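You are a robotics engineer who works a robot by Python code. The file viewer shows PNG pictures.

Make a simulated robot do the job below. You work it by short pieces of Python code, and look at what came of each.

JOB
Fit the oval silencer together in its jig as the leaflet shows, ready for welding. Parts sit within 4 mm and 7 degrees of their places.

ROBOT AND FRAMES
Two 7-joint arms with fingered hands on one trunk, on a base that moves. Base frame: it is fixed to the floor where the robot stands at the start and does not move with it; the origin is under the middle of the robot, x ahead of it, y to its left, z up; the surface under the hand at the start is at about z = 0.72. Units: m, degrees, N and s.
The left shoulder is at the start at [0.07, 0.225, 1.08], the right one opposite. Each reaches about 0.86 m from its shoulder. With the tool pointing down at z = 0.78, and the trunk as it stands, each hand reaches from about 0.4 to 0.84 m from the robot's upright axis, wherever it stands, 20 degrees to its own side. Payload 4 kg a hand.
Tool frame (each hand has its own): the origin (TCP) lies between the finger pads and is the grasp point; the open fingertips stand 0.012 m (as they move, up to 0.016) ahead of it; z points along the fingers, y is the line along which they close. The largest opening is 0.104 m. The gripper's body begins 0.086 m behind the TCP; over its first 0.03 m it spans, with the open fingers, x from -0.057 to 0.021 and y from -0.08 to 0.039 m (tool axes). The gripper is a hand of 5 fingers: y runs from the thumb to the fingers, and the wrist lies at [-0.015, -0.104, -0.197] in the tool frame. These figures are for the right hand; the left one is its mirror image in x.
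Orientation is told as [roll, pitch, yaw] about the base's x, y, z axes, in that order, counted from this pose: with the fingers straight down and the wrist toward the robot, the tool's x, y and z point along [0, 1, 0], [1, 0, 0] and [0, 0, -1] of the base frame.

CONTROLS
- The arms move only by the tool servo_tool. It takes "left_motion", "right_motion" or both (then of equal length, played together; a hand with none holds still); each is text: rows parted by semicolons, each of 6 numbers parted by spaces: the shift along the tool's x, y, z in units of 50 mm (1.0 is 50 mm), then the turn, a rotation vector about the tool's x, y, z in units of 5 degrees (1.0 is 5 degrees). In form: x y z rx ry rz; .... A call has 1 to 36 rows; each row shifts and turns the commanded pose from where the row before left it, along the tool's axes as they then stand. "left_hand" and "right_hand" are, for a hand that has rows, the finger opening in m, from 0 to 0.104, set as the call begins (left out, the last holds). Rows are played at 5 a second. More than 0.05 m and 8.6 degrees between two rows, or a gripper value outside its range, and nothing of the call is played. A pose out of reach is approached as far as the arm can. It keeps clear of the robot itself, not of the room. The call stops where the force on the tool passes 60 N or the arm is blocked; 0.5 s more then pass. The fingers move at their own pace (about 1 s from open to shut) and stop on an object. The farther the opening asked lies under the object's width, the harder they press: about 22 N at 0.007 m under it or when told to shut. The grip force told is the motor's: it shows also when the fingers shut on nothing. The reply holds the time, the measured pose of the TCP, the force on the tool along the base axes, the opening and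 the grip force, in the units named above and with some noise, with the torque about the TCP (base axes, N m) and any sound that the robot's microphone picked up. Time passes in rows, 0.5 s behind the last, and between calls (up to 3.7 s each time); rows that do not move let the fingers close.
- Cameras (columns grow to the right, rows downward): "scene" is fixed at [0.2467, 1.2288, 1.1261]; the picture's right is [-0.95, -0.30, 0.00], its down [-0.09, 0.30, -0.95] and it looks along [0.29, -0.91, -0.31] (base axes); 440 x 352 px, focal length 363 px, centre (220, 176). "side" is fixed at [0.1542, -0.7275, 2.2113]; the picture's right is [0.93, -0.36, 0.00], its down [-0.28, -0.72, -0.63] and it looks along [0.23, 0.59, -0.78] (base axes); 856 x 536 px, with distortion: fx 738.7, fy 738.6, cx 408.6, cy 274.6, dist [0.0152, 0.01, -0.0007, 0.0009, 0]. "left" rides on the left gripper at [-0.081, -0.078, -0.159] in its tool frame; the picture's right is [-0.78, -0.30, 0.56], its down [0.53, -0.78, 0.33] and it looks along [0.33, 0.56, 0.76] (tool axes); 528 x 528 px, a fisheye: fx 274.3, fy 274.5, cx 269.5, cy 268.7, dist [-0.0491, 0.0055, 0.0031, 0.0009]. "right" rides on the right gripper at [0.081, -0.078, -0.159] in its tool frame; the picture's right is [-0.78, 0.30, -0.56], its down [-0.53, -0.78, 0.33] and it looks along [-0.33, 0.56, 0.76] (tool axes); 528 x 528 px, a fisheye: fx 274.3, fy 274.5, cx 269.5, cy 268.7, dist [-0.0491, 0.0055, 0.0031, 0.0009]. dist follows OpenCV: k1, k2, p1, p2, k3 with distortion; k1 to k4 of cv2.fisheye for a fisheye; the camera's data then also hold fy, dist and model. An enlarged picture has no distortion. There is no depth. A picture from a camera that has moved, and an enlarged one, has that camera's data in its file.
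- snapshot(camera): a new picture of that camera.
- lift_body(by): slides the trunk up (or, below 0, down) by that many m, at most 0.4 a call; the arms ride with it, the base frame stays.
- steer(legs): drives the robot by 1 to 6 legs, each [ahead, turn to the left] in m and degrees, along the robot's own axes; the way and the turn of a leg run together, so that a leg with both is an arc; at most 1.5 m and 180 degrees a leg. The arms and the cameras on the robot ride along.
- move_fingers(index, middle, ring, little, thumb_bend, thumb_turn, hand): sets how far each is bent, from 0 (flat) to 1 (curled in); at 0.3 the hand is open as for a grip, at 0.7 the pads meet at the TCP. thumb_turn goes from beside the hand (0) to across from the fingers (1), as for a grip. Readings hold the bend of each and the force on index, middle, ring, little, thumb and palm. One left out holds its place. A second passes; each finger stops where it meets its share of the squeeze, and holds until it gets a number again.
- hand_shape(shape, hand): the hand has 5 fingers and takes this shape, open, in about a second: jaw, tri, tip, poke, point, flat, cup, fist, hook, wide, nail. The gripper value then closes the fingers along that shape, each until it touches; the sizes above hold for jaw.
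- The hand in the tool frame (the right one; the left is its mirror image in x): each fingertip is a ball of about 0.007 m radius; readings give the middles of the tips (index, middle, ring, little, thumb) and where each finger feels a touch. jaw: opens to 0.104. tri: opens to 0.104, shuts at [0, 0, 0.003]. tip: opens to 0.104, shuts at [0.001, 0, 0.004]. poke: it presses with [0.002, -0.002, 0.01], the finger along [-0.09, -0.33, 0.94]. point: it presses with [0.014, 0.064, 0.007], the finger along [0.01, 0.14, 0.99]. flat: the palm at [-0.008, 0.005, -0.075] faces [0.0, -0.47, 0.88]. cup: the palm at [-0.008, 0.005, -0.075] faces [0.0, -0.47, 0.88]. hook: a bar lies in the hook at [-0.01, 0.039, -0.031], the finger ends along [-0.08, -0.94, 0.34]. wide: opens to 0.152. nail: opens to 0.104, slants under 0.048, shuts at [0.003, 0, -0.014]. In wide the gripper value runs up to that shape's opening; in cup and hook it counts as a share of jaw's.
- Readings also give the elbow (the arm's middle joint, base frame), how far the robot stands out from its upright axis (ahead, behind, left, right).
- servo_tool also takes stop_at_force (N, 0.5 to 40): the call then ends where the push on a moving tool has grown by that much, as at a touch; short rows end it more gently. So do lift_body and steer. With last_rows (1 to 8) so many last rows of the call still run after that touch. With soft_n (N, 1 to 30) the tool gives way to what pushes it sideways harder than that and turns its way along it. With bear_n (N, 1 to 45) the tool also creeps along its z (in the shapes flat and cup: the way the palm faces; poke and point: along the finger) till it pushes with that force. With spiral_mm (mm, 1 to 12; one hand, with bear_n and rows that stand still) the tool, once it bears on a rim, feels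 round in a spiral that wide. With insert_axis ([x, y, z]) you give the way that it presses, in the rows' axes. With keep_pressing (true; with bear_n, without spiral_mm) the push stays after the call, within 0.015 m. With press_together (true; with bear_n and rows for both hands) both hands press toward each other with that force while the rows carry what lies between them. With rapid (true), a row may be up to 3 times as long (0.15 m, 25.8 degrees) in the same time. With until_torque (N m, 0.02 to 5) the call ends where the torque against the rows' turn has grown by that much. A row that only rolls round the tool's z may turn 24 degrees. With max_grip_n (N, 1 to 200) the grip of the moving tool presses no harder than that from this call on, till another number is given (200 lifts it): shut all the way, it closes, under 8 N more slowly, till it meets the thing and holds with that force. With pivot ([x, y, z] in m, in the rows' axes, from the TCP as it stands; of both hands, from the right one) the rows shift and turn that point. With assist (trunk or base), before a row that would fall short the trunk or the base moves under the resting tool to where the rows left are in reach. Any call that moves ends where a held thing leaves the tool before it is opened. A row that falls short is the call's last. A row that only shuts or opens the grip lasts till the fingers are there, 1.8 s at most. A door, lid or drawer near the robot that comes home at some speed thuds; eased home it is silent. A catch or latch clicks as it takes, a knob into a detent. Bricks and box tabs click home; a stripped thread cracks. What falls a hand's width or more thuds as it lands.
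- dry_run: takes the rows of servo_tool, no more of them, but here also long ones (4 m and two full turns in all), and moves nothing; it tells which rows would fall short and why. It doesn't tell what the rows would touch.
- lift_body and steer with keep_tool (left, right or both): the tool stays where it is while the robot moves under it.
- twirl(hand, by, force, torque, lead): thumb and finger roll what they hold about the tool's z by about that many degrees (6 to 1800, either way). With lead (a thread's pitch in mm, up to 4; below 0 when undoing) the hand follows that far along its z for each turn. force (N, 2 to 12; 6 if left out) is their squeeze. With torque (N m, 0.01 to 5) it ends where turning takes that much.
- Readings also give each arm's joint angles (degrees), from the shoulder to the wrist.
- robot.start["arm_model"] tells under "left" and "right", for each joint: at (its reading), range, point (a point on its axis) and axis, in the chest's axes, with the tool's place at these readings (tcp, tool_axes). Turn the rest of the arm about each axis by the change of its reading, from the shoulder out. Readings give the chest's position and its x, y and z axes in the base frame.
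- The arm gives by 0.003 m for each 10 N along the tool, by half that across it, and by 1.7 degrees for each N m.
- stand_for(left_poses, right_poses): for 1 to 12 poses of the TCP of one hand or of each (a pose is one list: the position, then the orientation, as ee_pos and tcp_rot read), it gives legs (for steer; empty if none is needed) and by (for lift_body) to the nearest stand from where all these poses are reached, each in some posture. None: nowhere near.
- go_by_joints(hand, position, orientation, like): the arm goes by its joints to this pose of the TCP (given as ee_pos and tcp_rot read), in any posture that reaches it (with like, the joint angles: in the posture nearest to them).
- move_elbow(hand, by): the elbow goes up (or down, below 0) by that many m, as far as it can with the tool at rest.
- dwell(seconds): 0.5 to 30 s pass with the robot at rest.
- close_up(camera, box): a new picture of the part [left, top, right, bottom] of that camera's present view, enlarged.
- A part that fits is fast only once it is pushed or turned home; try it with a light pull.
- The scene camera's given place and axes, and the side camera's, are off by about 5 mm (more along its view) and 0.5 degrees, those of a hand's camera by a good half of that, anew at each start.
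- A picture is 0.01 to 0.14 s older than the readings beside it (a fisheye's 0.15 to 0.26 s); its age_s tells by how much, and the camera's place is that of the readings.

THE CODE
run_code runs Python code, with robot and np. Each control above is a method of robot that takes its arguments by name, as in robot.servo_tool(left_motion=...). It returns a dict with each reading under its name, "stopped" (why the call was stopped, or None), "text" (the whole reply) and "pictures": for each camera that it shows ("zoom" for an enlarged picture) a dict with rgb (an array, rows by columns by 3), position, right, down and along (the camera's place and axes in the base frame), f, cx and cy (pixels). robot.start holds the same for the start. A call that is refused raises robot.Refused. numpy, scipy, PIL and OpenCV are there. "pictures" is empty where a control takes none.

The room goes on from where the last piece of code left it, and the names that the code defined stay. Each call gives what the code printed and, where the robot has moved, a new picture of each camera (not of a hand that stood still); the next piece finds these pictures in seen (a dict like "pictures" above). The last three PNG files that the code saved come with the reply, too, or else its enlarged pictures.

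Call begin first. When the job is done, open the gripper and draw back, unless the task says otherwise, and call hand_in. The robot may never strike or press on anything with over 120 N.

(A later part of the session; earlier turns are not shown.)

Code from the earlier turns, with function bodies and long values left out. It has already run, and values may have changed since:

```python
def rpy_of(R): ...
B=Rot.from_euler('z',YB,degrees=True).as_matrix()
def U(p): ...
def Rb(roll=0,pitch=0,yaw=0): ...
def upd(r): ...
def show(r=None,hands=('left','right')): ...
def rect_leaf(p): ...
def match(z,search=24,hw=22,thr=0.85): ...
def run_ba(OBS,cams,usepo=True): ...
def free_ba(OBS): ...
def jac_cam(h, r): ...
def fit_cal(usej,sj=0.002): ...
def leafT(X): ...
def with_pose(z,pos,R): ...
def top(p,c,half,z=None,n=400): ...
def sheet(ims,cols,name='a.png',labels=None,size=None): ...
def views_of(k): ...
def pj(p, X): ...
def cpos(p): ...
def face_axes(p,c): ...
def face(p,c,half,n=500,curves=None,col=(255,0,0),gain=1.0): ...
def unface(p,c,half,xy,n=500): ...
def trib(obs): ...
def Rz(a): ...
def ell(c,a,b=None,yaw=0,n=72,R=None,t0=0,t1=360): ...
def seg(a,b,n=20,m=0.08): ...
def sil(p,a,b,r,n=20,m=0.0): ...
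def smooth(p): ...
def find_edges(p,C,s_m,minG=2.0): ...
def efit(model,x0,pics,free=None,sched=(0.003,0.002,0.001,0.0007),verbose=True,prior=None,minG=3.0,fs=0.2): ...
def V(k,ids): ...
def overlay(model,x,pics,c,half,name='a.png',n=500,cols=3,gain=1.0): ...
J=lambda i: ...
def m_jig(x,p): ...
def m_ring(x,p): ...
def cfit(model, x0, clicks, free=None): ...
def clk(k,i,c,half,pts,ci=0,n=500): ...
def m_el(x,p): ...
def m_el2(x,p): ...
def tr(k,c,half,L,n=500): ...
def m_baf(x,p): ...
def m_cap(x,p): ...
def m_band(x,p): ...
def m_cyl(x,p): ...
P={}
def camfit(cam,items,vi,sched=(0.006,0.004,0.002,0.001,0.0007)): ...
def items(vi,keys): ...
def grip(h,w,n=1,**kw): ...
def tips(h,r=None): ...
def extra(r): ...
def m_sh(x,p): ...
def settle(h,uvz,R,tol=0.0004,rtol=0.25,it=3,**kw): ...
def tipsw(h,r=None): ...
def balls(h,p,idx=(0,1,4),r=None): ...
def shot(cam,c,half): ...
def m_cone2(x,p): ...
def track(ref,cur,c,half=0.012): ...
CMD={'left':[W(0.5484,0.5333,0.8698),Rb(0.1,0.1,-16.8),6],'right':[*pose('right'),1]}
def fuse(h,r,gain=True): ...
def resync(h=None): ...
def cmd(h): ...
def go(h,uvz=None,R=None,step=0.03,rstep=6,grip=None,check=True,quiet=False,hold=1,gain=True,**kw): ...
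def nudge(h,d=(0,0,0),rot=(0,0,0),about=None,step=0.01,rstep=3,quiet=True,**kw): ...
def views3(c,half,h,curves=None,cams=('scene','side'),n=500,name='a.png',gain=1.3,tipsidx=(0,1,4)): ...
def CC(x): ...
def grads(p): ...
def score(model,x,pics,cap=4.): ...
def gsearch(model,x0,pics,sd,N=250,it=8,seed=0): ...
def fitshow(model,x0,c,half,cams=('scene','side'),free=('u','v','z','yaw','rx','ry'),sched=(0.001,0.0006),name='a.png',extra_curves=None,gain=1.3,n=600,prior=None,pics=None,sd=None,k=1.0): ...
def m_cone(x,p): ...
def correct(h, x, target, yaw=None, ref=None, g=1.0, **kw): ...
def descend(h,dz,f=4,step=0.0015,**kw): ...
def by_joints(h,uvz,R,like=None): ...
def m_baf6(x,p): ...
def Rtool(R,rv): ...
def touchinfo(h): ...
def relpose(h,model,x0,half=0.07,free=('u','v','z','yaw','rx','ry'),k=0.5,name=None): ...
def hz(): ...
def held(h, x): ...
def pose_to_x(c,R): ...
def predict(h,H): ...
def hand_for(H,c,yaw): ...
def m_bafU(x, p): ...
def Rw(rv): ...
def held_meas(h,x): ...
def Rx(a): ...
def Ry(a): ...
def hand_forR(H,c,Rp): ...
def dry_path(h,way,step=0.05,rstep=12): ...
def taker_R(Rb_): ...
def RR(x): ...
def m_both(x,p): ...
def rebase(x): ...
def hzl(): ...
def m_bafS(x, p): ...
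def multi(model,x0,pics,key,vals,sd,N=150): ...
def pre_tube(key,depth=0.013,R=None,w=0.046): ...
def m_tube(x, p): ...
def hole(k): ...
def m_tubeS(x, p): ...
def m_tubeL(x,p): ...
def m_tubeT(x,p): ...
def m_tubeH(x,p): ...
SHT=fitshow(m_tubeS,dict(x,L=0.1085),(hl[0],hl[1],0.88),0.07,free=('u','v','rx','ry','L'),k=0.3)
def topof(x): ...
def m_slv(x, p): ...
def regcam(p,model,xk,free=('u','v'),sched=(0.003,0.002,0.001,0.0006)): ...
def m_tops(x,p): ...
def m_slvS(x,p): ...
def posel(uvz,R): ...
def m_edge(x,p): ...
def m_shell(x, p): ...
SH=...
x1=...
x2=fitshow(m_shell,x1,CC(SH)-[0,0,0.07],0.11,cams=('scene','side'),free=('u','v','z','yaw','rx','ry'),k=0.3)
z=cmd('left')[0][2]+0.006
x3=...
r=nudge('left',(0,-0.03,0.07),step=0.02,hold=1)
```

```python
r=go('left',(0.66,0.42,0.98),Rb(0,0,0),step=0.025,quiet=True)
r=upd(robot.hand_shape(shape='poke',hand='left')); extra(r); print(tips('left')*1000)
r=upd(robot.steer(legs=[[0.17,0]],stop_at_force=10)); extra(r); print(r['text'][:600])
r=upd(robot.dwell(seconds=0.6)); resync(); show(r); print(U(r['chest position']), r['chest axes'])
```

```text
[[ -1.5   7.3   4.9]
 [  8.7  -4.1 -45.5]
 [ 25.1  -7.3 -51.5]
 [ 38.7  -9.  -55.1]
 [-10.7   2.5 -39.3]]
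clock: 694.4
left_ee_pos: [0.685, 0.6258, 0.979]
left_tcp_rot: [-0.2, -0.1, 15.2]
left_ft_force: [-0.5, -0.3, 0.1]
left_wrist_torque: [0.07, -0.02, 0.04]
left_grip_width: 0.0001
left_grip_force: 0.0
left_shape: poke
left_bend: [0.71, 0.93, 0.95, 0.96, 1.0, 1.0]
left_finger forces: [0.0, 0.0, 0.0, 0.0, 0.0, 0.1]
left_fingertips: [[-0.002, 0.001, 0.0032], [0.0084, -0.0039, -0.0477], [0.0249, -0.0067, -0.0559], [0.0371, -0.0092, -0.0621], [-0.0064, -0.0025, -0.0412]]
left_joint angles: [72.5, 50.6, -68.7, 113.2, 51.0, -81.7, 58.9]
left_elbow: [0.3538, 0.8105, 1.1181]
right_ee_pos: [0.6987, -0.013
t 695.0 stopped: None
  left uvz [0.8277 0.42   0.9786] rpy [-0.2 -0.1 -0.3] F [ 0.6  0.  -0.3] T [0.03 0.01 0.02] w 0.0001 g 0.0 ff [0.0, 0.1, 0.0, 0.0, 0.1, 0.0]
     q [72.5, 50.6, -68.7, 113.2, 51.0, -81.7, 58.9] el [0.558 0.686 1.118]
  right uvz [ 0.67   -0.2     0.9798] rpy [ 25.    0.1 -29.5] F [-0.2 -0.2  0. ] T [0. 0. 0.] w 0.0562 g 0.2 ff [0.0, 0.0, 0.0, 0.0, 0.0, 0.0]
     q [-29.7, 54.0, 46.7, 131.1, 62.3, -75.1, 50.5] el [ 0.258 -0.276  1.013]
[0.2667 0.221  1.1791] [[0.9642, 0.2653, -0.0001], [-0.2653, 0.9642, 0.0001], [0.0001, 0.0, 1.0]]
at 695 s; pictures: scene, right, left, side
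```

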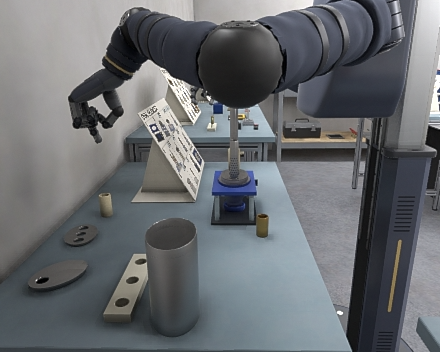

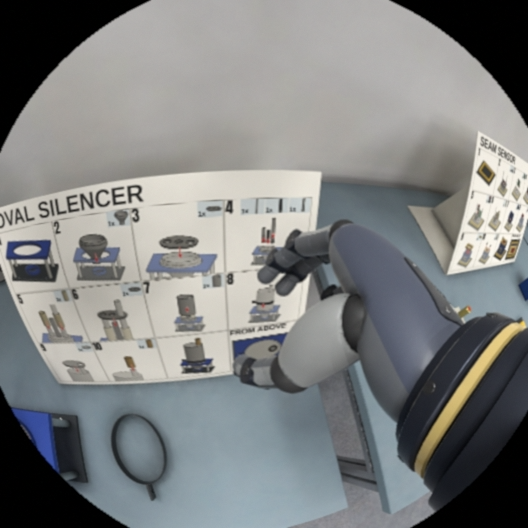

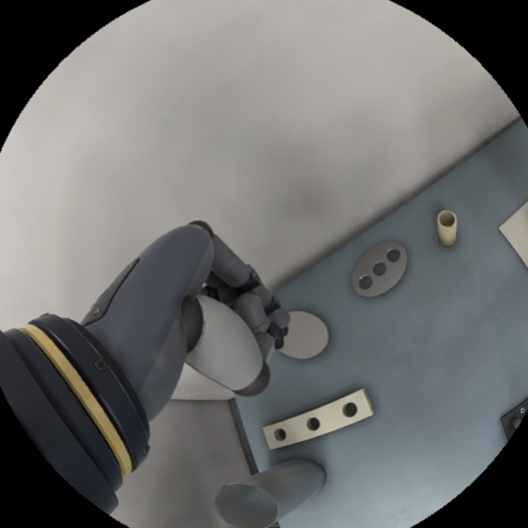

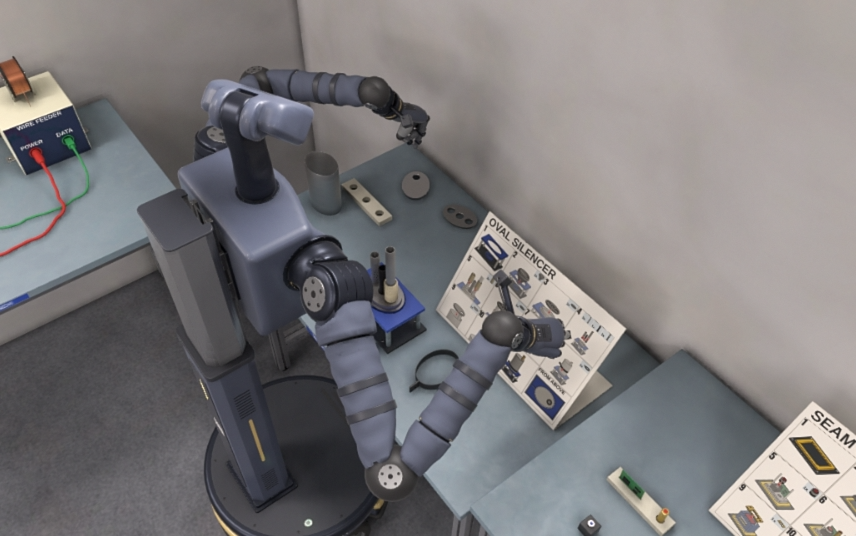

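```python
b=dict(P['bafA'],z=0.7264,rx=0,ry=0)
b=fitshow(m_baf6,b,CC(b),0.07,cams=('side','scene'),free=('u','v','yaw'),k=0.3,name=None)
hA=CC(b)-0.032*RR(b)[:,0]; print('hole',hA)
Rk=Rb(0,-15,0); tb=tips('left')[0].copy(); print(tb)
def tcp_for_tip(c,R,tb=np.array([-0.002,0.001,0.0032])): return np.array(c)-(B.T@R)@tb
print(dry_path('left',[(tcp_for_tip(hA+[0,0,0.08],Rk),Rk),(tcp_for_tip(hA,Rk),Rk),(tcp_for_tip((0.70,0.385,0.727),Rk),Rk)]))
go('left',tcp_for_tip(hA+[0,0,0.08],Rk),Rk,step=0.02,quiet=True)
r=go('left',tcp_for_tip(hA+[0,0,0.013],Rk),Rk,step=0.008,stop_at_force=2,hold=2)
pics=views3(hA+[0,0,0.005],0.04,'left',lambda p:m_baf6(b,p),('scene','side','left'),n=600,tipsidx=(0,))
```

```text
{'u': 0.9278, 'v': 0.3399, 'yaw': -78.1835} | mad mm [(0.11, 162), (0.22, 151)]
hole [0.9212 0.3713 0.7264]
[-0.002   0.001   0.0032]
(11, 'every row is in reach')
t 700.8 stopped: None
  left uvz [0.9214 0.3725 0.7427] rpy [  0.1 -14.9  -0.1] F [ 0.  -0.1  0.2] T [-0.03 -0.02  0.  ] w 0.0001 g 0.0 ff [0.0, 0.0, 0.1, 0.1, 0.0, 0.1]
     q [49.9, 31.8, -77.4, 80.8, 6.1, -49.5, 75.3] el [0.564 0.601 0.992]
at 701 s; pictures: scene, left, side, a.png
```

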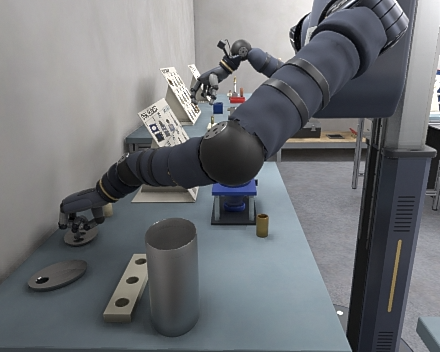

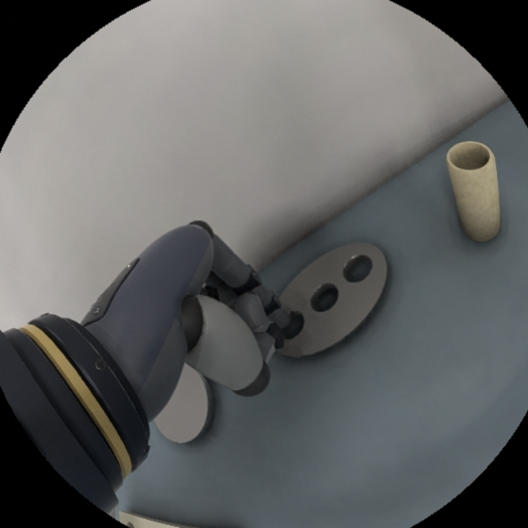

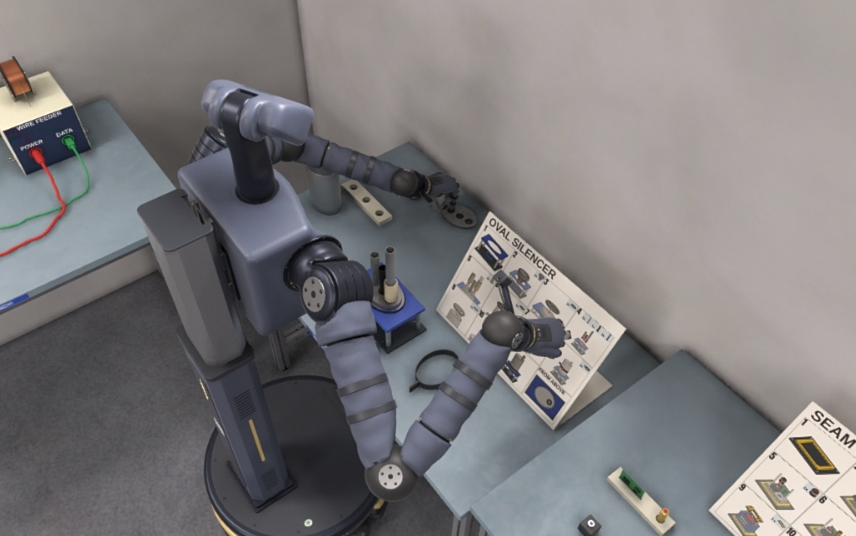

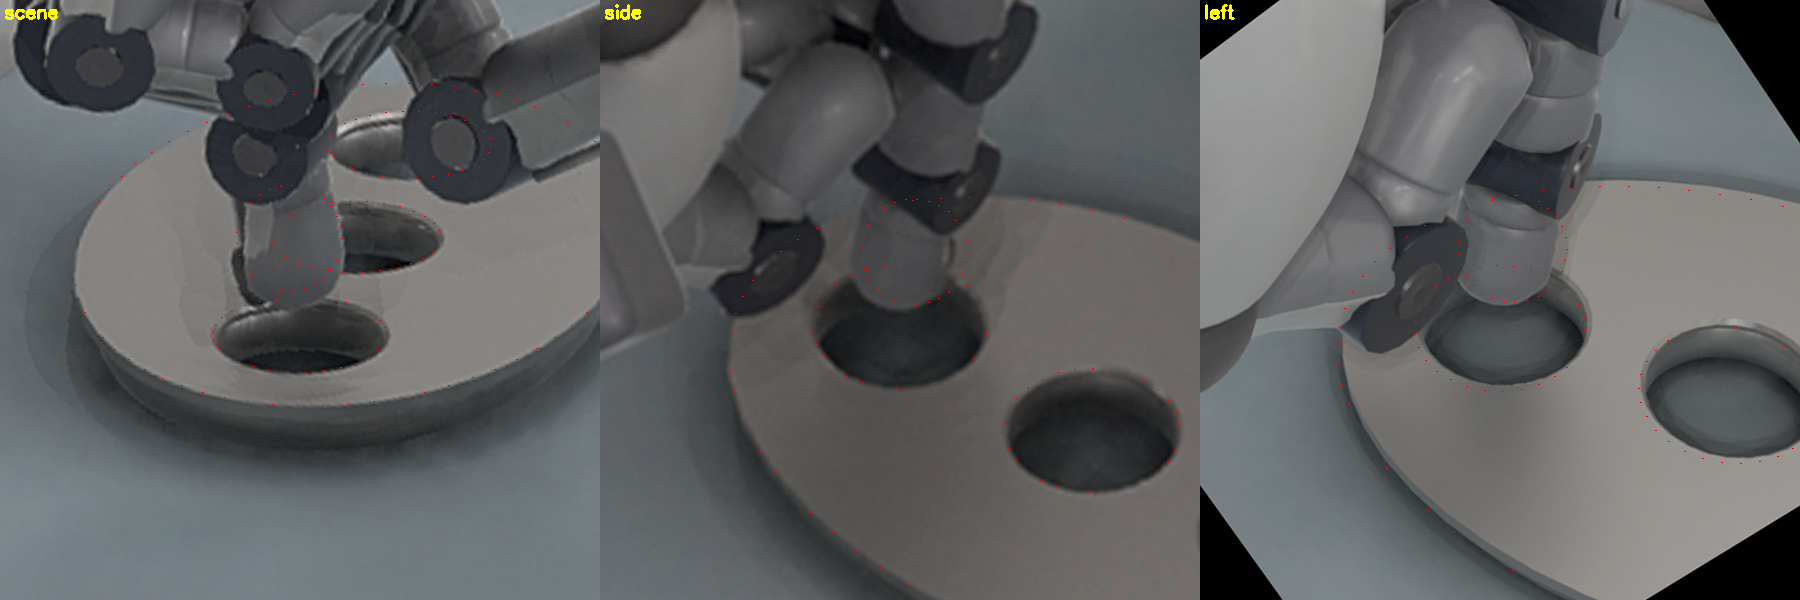

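```python
r=upd(robot.move_elbow(hand='left',by=0.05)); extra(r); show(r,('left',))
nudge('left',(-0.0015,0,0))
st=descend('left',0.018,f=1.5,step=0.001)
print(tipsw('left')[0]); zt=cmd('left')[0][2]
nudge('left',(0,0,0.0008),hold=1)
r=nudge('left',(-0.05,0.002,0),step=0.004,hold=1,stop_at_force=4); show(r,('left',))
c=np.array([0.89,0.35,0.7264])
pics=views3(c,0.08,'left',None,('scene','side','left'),n=600,tipsidx=(0,))
```

```text
t 701.9 stopped: None
  left uvz [0.9217 0.3726 0.743 ] rpy [  0.1 -15.   -0.1] F [-0.7  0.2 -0.3] T [-0.03 -0.02 -0.03] w 0.0001 g 0.0 ff [0.0, 0.0, 0.1, 0.0, 0.1, 0.0]
     q [63.7, 32.1, -99.4, 80.7, 9.0, -47.8, 91.9] el [0.594 0.605 1.044]
   >> stopped in row 15 (left hand): the force on the tool changed by as much as was asked; the commanded pose now lies on the row's line, as far along as the tool got
stopped: stopped in row 15 (left hand): the force on the tool changed by as much as was asked; the commanded pose now lies on the row's line, as far along as the tool got
t 706.5 stopped: None
  left uvz [0.9192 0.3736 0.7289] rpy [  0.1 -14.9  -0.1] F [-0.2 -0.   0.3] T [ 0.01 -0.04 -0.02] w 0.0001 g 0.1 ff [0.0, 0.0, 0.0, 0.0, 0.0, 0.0]
     q [62.8, 31.4, -100.0, 79.2, 7.7, -46.9, 93.3] el [0.597 0.6   1.042]
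[0.9178 0.3706 0.7259]
t 710.3 stopped: None
  left uvz [0.8695 0.3745 0.7305] rpy [  0.1 -14.9  -0.1] F [-0.7  0.6  0.7] T [ 0.01 -0.    0.01] w 0.0001 g 0.1 ff [0.1, 0.0, 0.0, 0.0, 0.0, 0.0]
     q [59.6, 36.6, -99.1, 90.9, 2.9, -53.8, 95.6] el [0.574 0.625 1.034]
at 710 s; pictures: scene, left, side, a.png
```

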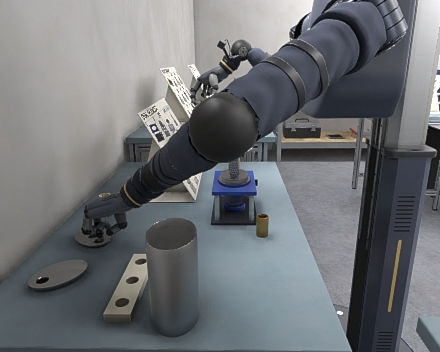

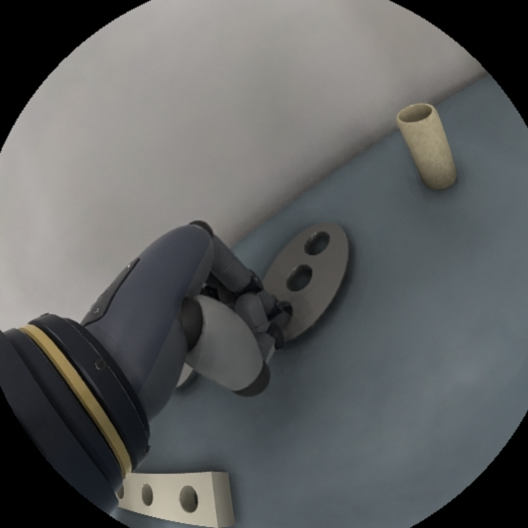

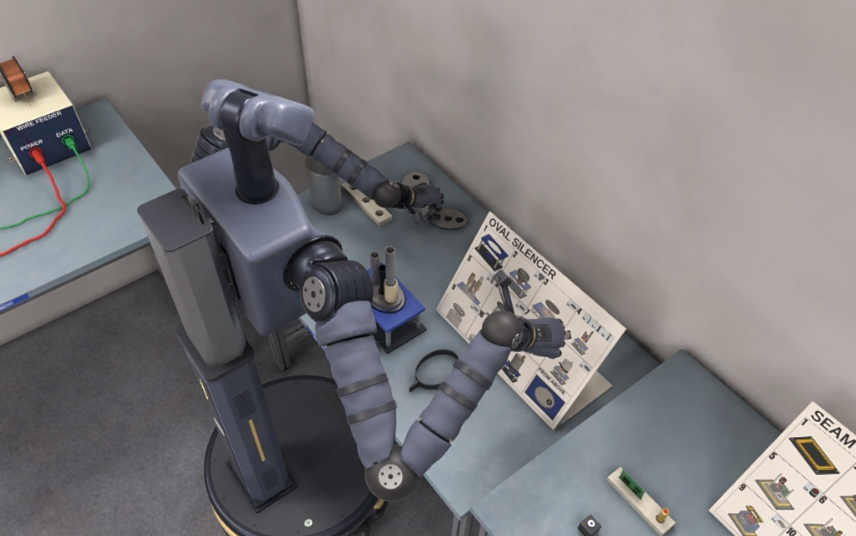

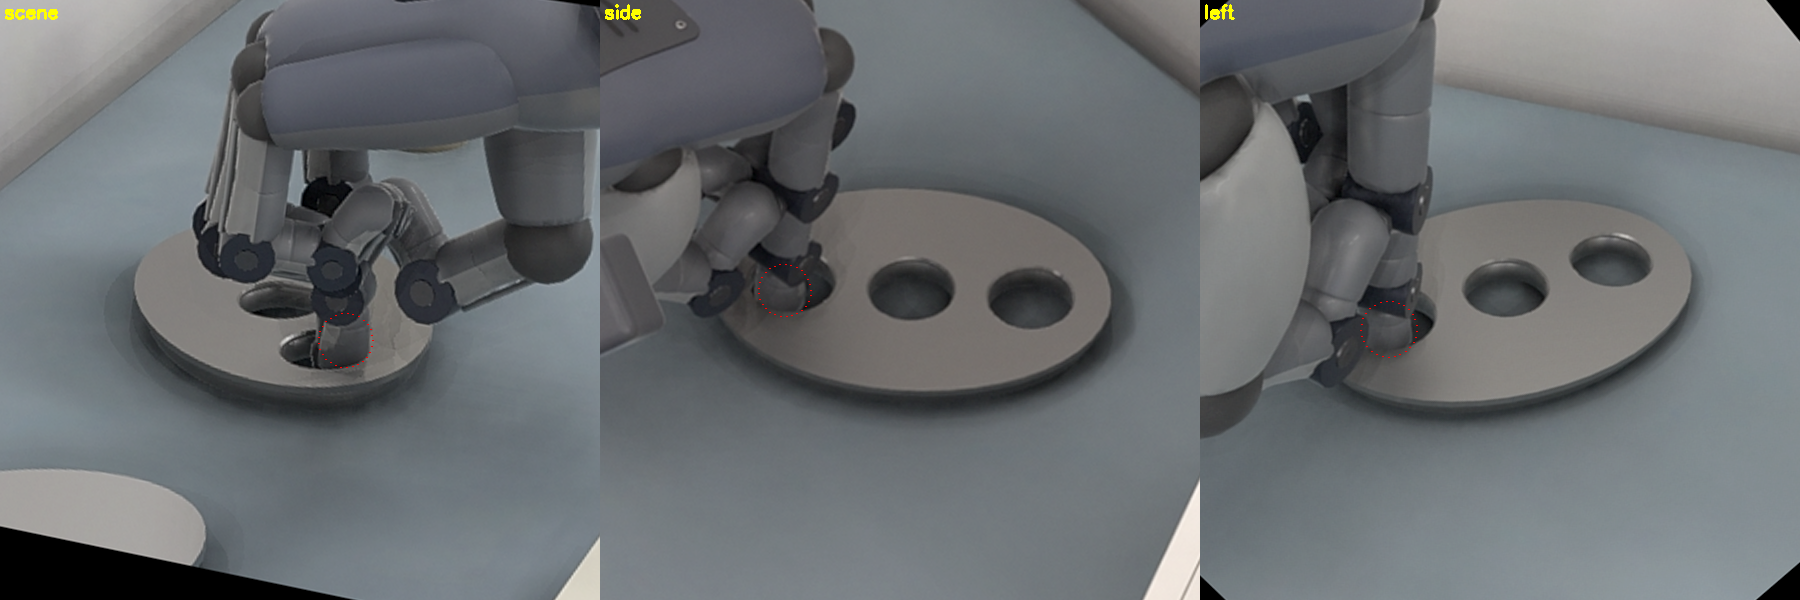

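```python
way=[(cmd('left')[0]+[-0.17,0.002,0],CMD['left'][1])]
print(dry_path('left',way))
r=nudge('left',(-0.085,0.001,0),step=0.005,hold=0,stop_at_force=4); show(r,('left',))
if not r['stopped']:
    r=nudge('left',(-0.085,0.001,0),step=0.005,hold=2,stop_at_force=4); show(r,('left',))
c=np.array([0.735,0.37,0.7264])
pics=views3(c,0.09,'left',None,('scene','side','left'),n=600,tipsidx=(0,))
```

```text
(4, 'every row is in reach')
t 714.6 stopped: None
  left uvz [0.7844 0.3754 0.7306] rpy [  0.1 -14.9  -0.1] F [-0.1 -0.2  0.1] T [ 0.01  0.03 -0.02] w 0.0001 g 0.0 ff [0.1, 0.0, 0.0, 0.0, 0.0, 0.1]
     q [54.9, 43.1, -101.2, 107.0, -5.1, -64.2, 100.4] el [0.542 0.656 1.029]
t 719.1 stopped: None
  left uvz [0.7009 0.3767 0.7315] rpy [  0.1 -14.9  -0.1] F [0.5 0.2 0. ] T [ 0.    0.   -0.02] w 0.0001 g 0.0 ff [0.1, 0.1, 0.1, 0.0, 0.1, 0.0]
     q [49.2, 47.2, -104.7, 119.7, -13.8, -74.5, 104.0] el [0.516 0.675 1.018]
at 719 s; pictures: scene, left, side, a.png
```

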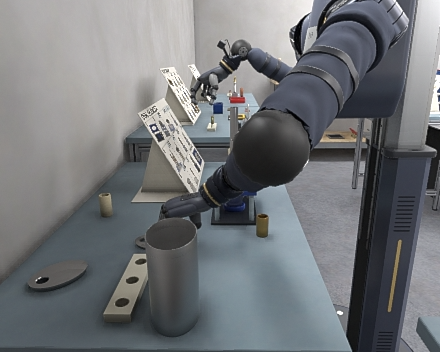

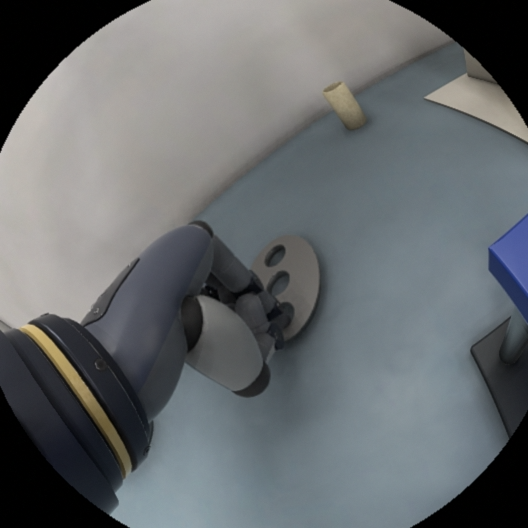

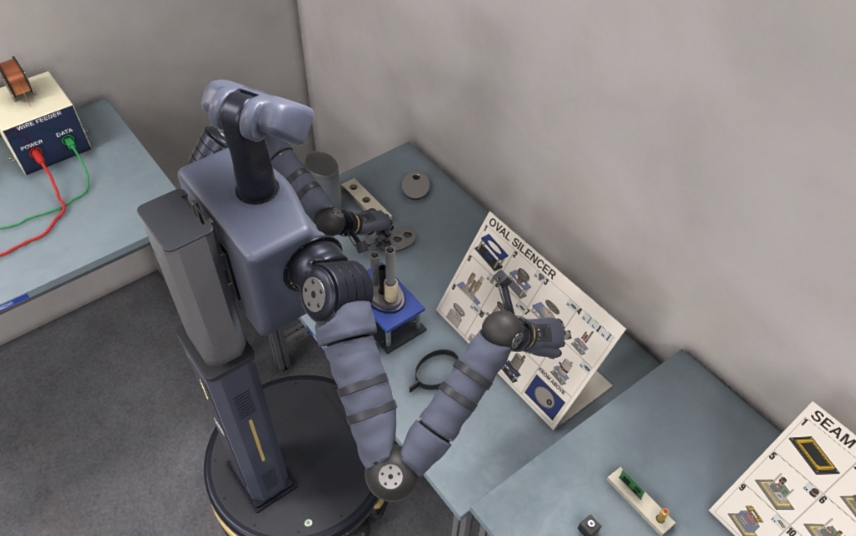

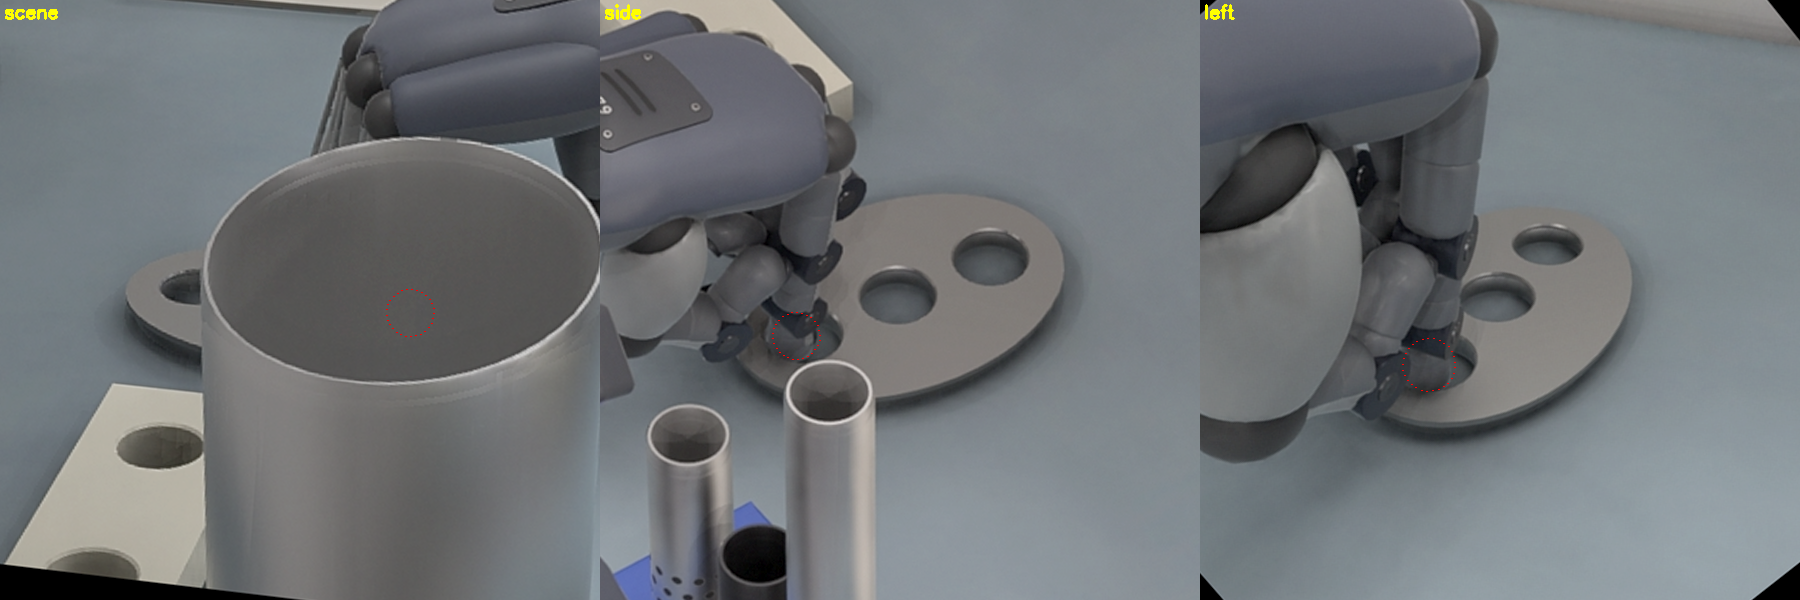

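```python
nudge('left',(0.003,0,0),hold=0)
nudge('left',(0.01,0,0.04),step=0.006,hold=0)
r=go('left',(0.80,0.36,0.87),Rb(0,0,-10),step=0.02)
r=upd(robot.hand_shape(shape='tri',hand='left')); extra(r)
grip('left',0.056,3)
t=P['slvA']; RA=Rtool(Rb(0,0,-28),[-1.0,0,0]); cA=np.array([t['u'],t['v'],t['z']-0.013+0.0037])
print(dry_path('left',[((0.87,0.27,0.87),RA),(cA+[0,0,0.06],RA),(cA,RA)]))
go('left',(0.87,0.27,0.87),RA,step=0.015,quiet=True,hold=0)
r=go('left',cA+[0,0,0.045],RA,step=0.008,stop_at_force=3,hold=2)
pics=views3(CC(t)+[0,0,0.02],0.07,'left',lambda p:m_cyl(t,p),('scene','left'),n=700)
bA=fitshow(m_baf6,dict(b,u=0.735,v=0.371,yaw=-8),(0.735,0.371,0.7264),0.08,cams=('side',),free=('u','v','yaw'),sd=dict(u=0.003,v=0.003,yaw=4),name='b.png')
```

```text
t 723.5 stopped: None
  left uvz [0.8001 0.3597 0.8716] rpy [-0.2 -0.5 -9.7] F [-0.2 -0.  -0.6] T [-0.04  0.02 -0.04] w 0.0001 g 0.0 ff [0.1, 0.1, 0.0, 0.0, 0.1, 0.1]
     q [77.4, 46.5, -95.3, 114.3, 40.5, -64.3, 71.0] el [0.573 0.672 1.125]
(7, 'every row is in reach')
t 732.3 stopped: None
  left uvz [0.9078 0.2112 0.8151] rpy [ -0.2  -0.9 -28.2] F [-0.5 -0.5 -0.3] T [ 0.03 -0.01  0.01] w 0.0556 g 0.1 ff [0.1, 0.0, 0.0, 0.1, 0.0, 0.0]
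     q [75.1, 16.9, -96.6, 73.0, 53.2, -44.6, 44.0] el [0.648 0.522 1.093]
{'u': 0.7354, 'v': 0.3721, 'yaw': -5.9964} | mad mm [(0.13, 157)]
at 732 s; pictures: scene, left, side, a.png, b.png
```

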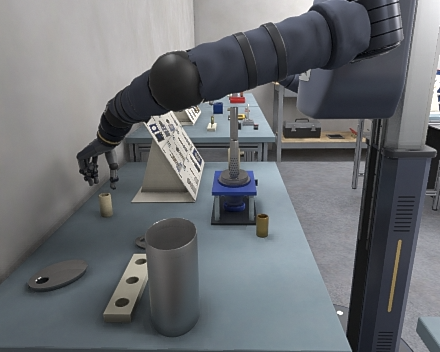

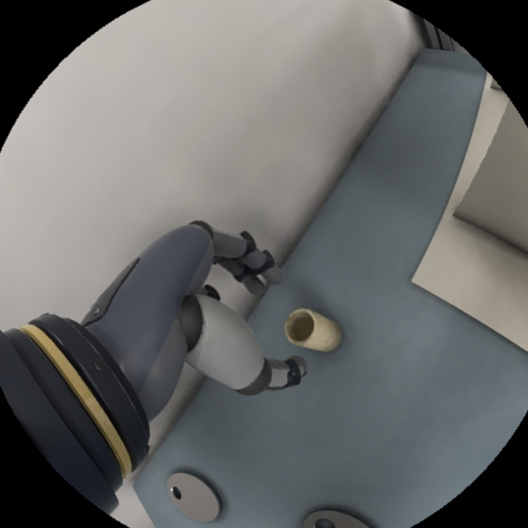

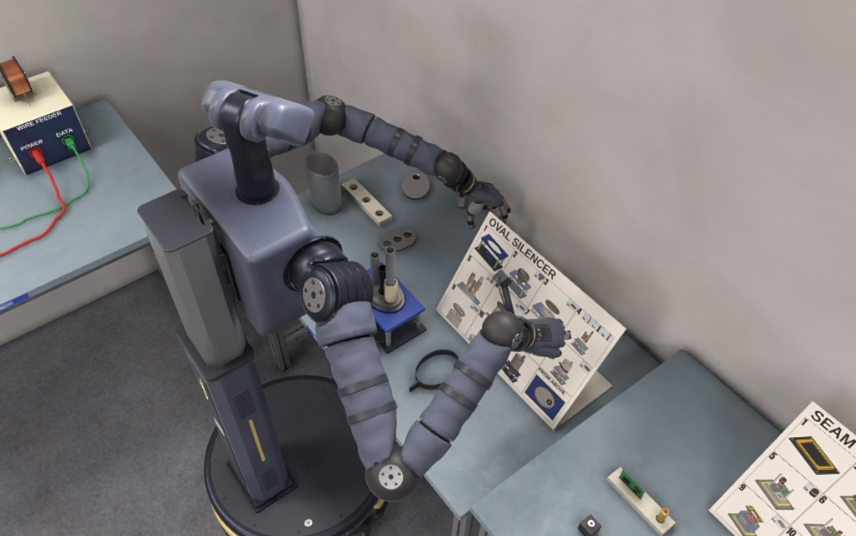

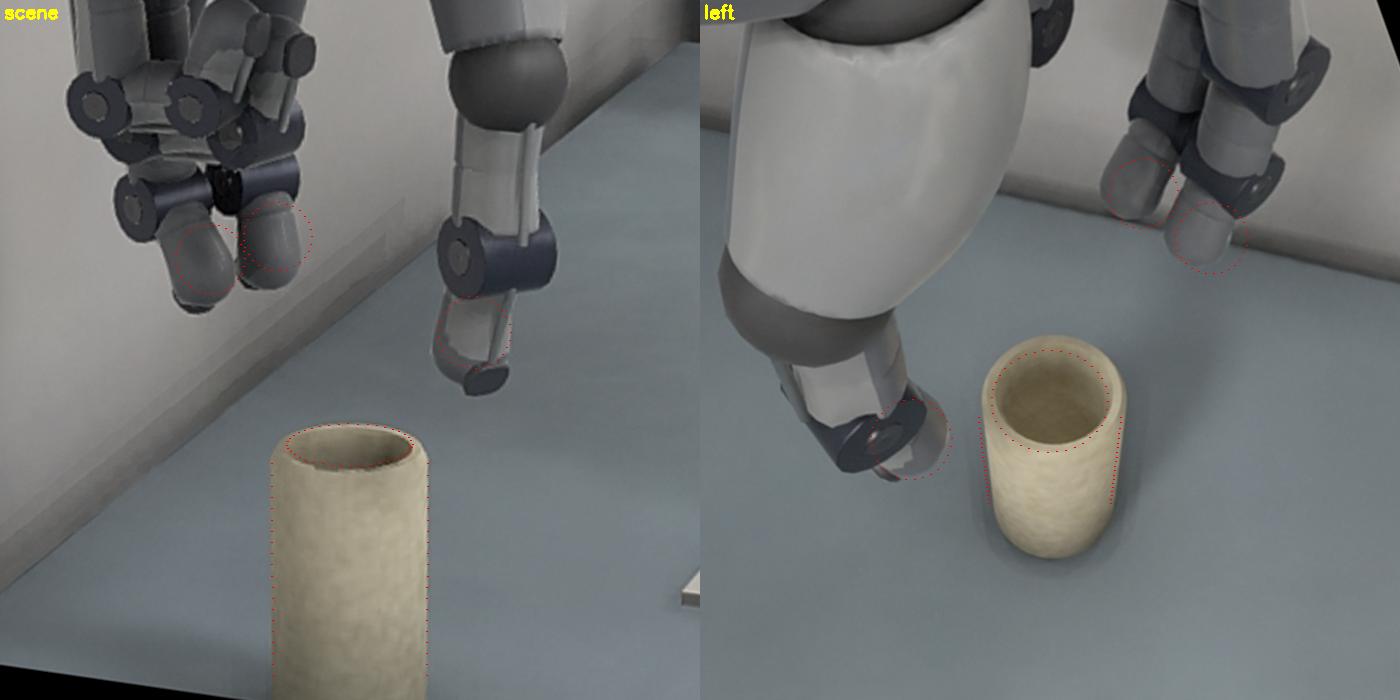

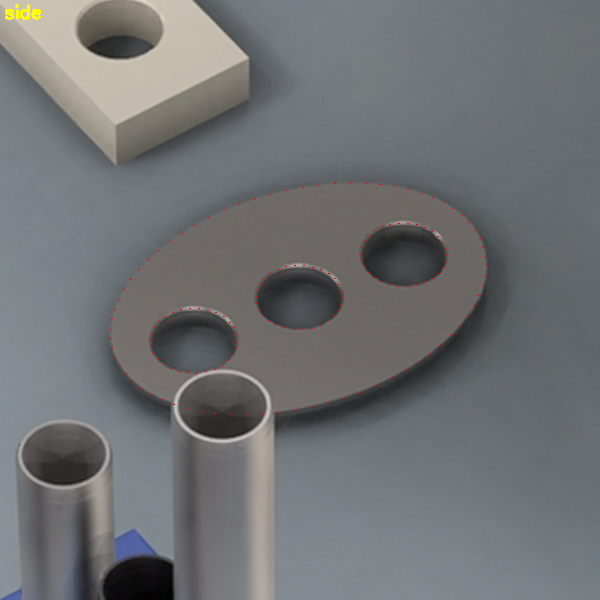

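```python
nudge('left',(-0.0007,-0.0013,0),hold=0)
r=nudge('left',(0,0,-0.044),step=0.005,stop_at_force=2,hold=2); show(r,('left',))
grip('left',0.036,4,max_grip_n=2); r=grip('left',0.015,9,max_grip_n=5); show(r,('left',)); touchinfo('left')
r=nudge('left',(0,0,0.012),step=0.003,hold=3)
x0=dict(u=t['u'],v=t['v'],z=0.731,rx=0,ry=0,L=0.06,ro=0.0157,ri=0.0126)
x=fitshow(m_slv,x0,CC(t)-[0,0,0.012],0.055,cams=('scene','left'),free=('u','v','z','rx','ry'),k=0.5)
```

```text
t 735.3 stopped: None
  left uvz [0.9066 0.2111 0.7712] rpy [ -0.2  -0.9 -28.2] F [-0.6 -0.  -0.2] T [0.01 0.02 0.04] w 0.0556 g 0.1 ff [0.0, 0.0, 0.0, 0.0, 0.0, 0.0]
     q [70.8, 14.7, -98.0, 67.8, 50.1, -40.2, 44.5] el [0.642 0.511 1.07 ]
t 739.1 stopped: None
  left uvz [0.907  0.2106 0.7712] rpy [ -0.2  -0.9 -28.2] F [ 0.1 -0.1 -0.1] T [ 0.02 -0.04 -0.01] w 0.027 g 5.0 ff [2.1, 2.0, 0.1, 0.0, 3.9, 0.1]
     q [70.8, 14.6, -97.9, 67.7, 50.1, -40.2, 44.5] el [0.645 0.508 1.068]
     idx c [-9.5 19.   4.4] touch-c [ 2.7 -5.7 -0.1] F 2.1
     mid c [ 9.  20.1  3.7] touch-c [-0.4 -4.8 -0.5] F 2.0
     thb c [ -0.3 -21.4   3.3] touch-c [ 1.2  7.2 -0.1] F 3.9
{'u': 0.9085, 'v': 0.2131, 'z': 0.731, 'rx': -0.0568, 'ry': 0.137} | mad mm [(0.2, 112), (0.09, 97)]
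at 741 s; pictures: scene, left, side, a.png
```

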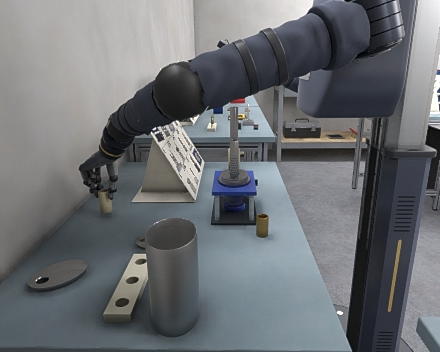

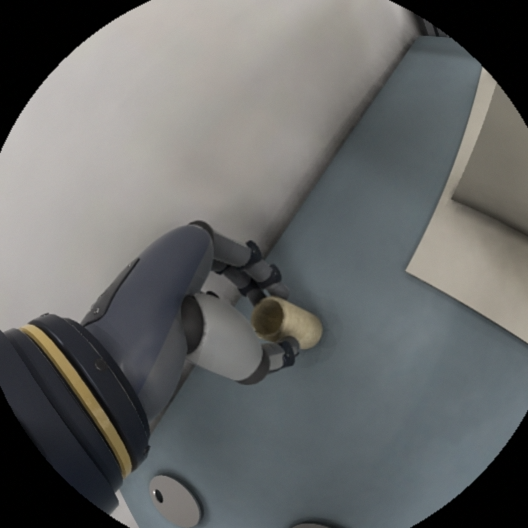

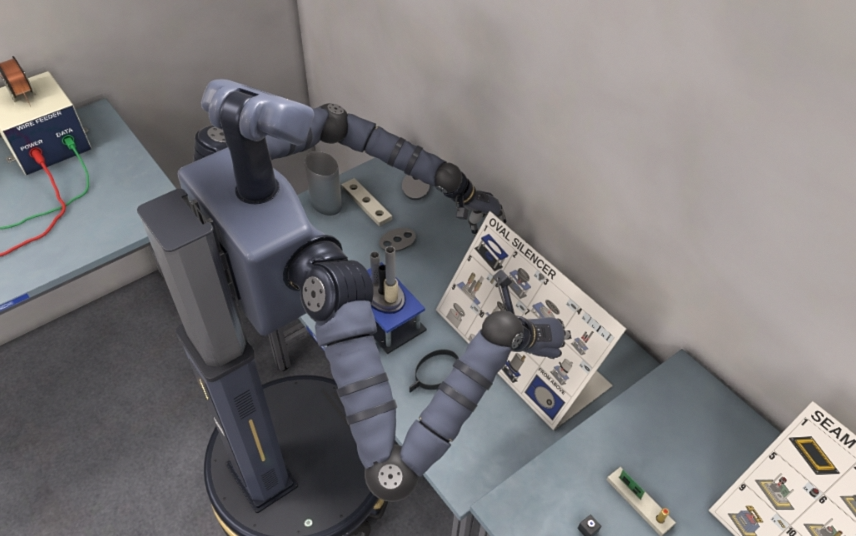

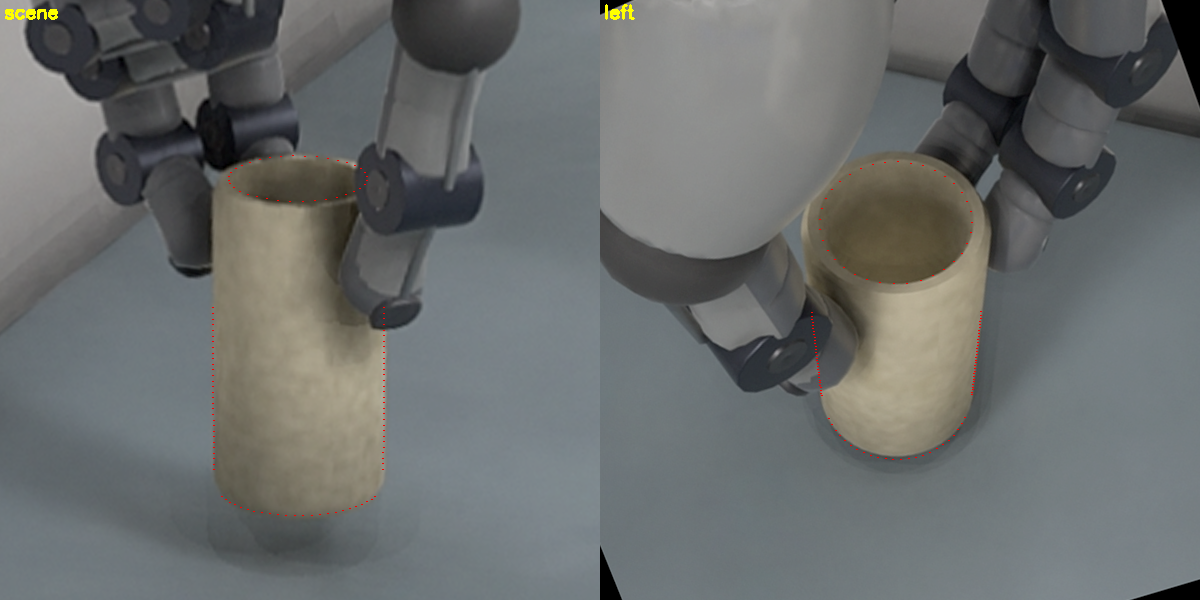

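```python
H=held('left',x)
nudge('left',(0,0.02,0.04),step=0.01,hold=0)
r=go('left',(0.84,0.36,0.91),Rb(0,-1,0),step=0.015,quiet=True)
r=upd(robot.steer(legs=[[-0.17,0]],stop_at_force=10)); extra(r)
r=upd(robot.lift_body(by=0.07)); extra(r)
r=upd(robot.dwell(seconds=0.6)); resync(); show(r); print(U(r['chest position']))
ts=topof(SHT)
pt,Rt=hand_for(H,(ts[0],ts[1]+0.015,0.94),28)
print(pt,rpy_of(Rt))
way=[((0.57,0.32,pt[2]),Rt),(pt,Rt)]
print(dry_path('left',way))
for p_,R_ in way: r=go('left',p_,R_,step=0.014,hold=0,quiet=True)
r=upd(robot.dwell(seconds=0.6)); show(r,('left',))
xp=predict('left',H); x0=dict(x,**{k:xp[k] for k in('u','v','z','rx','ry')}); print(x0)
x=fitshow(m_slv,x0,CC(x0)+[0,0,0.015],0.06,cams=('scene','side'),free=('u','v','z','rx','ry'),k=0.8)
```

```text
t 751.0 stopped: None
  left uvz [0.6694 0.3592 0.9805] rpy [-0.2 -0.7  0.2] F [ 0.1 -0.1 -0.5] T [ 0.03 -0.02 -0.02] w 0.0254 g 4.8 ff [1.4, 2.3, 0.1, 0.0, 3.8, 0.1]
     q [81.6, 41.9, -92.0, 108.2, 45.3, -71.9, 74.8] el [0.426 0.653 1.208]
  right uvz [ 0.5006 -0.2015  1.0498] rpy [ 25.1   0.  -29.6] F [-0.2 -0.1  0.2] T [0.02 0.04 0.01] w 0.0562 g 0.1 ff [0.0, 0.0, 0.0, 0.1, 0.1, 0.0]
     q [-29.6, 54.4, 47.0, 131.0, 62.7, -75.4, 50.6] el [ 0.09  -0.282  1.083]
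[0.0977 0.22   1.2451]
[0.5583 0.2248 0.9919] [ 0.0646 -1.0691 15.448 ]
(5, 'every row is in reach')
t 755.5 stopped: None
  left uvz [0.558  0.2259 0.9913] rpy [ 0.1 -1.  -0.1] F [ 0.4 -0.1  0. ] T [-0.01  0.    0.01] w 0.0264 g 4.4 ff [1.8, 2.5, 0.0, 0.0, 4.4, 0.0]
     q [80.8, 22.0, -91.6, 120.3, 42.3, -95.2, 96.7] el [0.477 0.55  1.191]
{'u': np.float64(0.5579509389771851), 'v': np.float64(0.2276156923032293), 'z': np.float64(0.9397808622510794), 'rx': np.float64(0.011844935915075683), 'ry': np.float64(0.02302949837460453), 'L': 0.06, 'ro': 0.0157, 'ri': 0.0126}
{'u': 0.5585, 'v': 0.2289, 'z': 0.9404, 'rx': 0.6038, 'ry': 0.3734} | mad mm [(0.1, 116), (0.1, 105)]
at 755 s; pictures: scene, right, left, side, a.png
```

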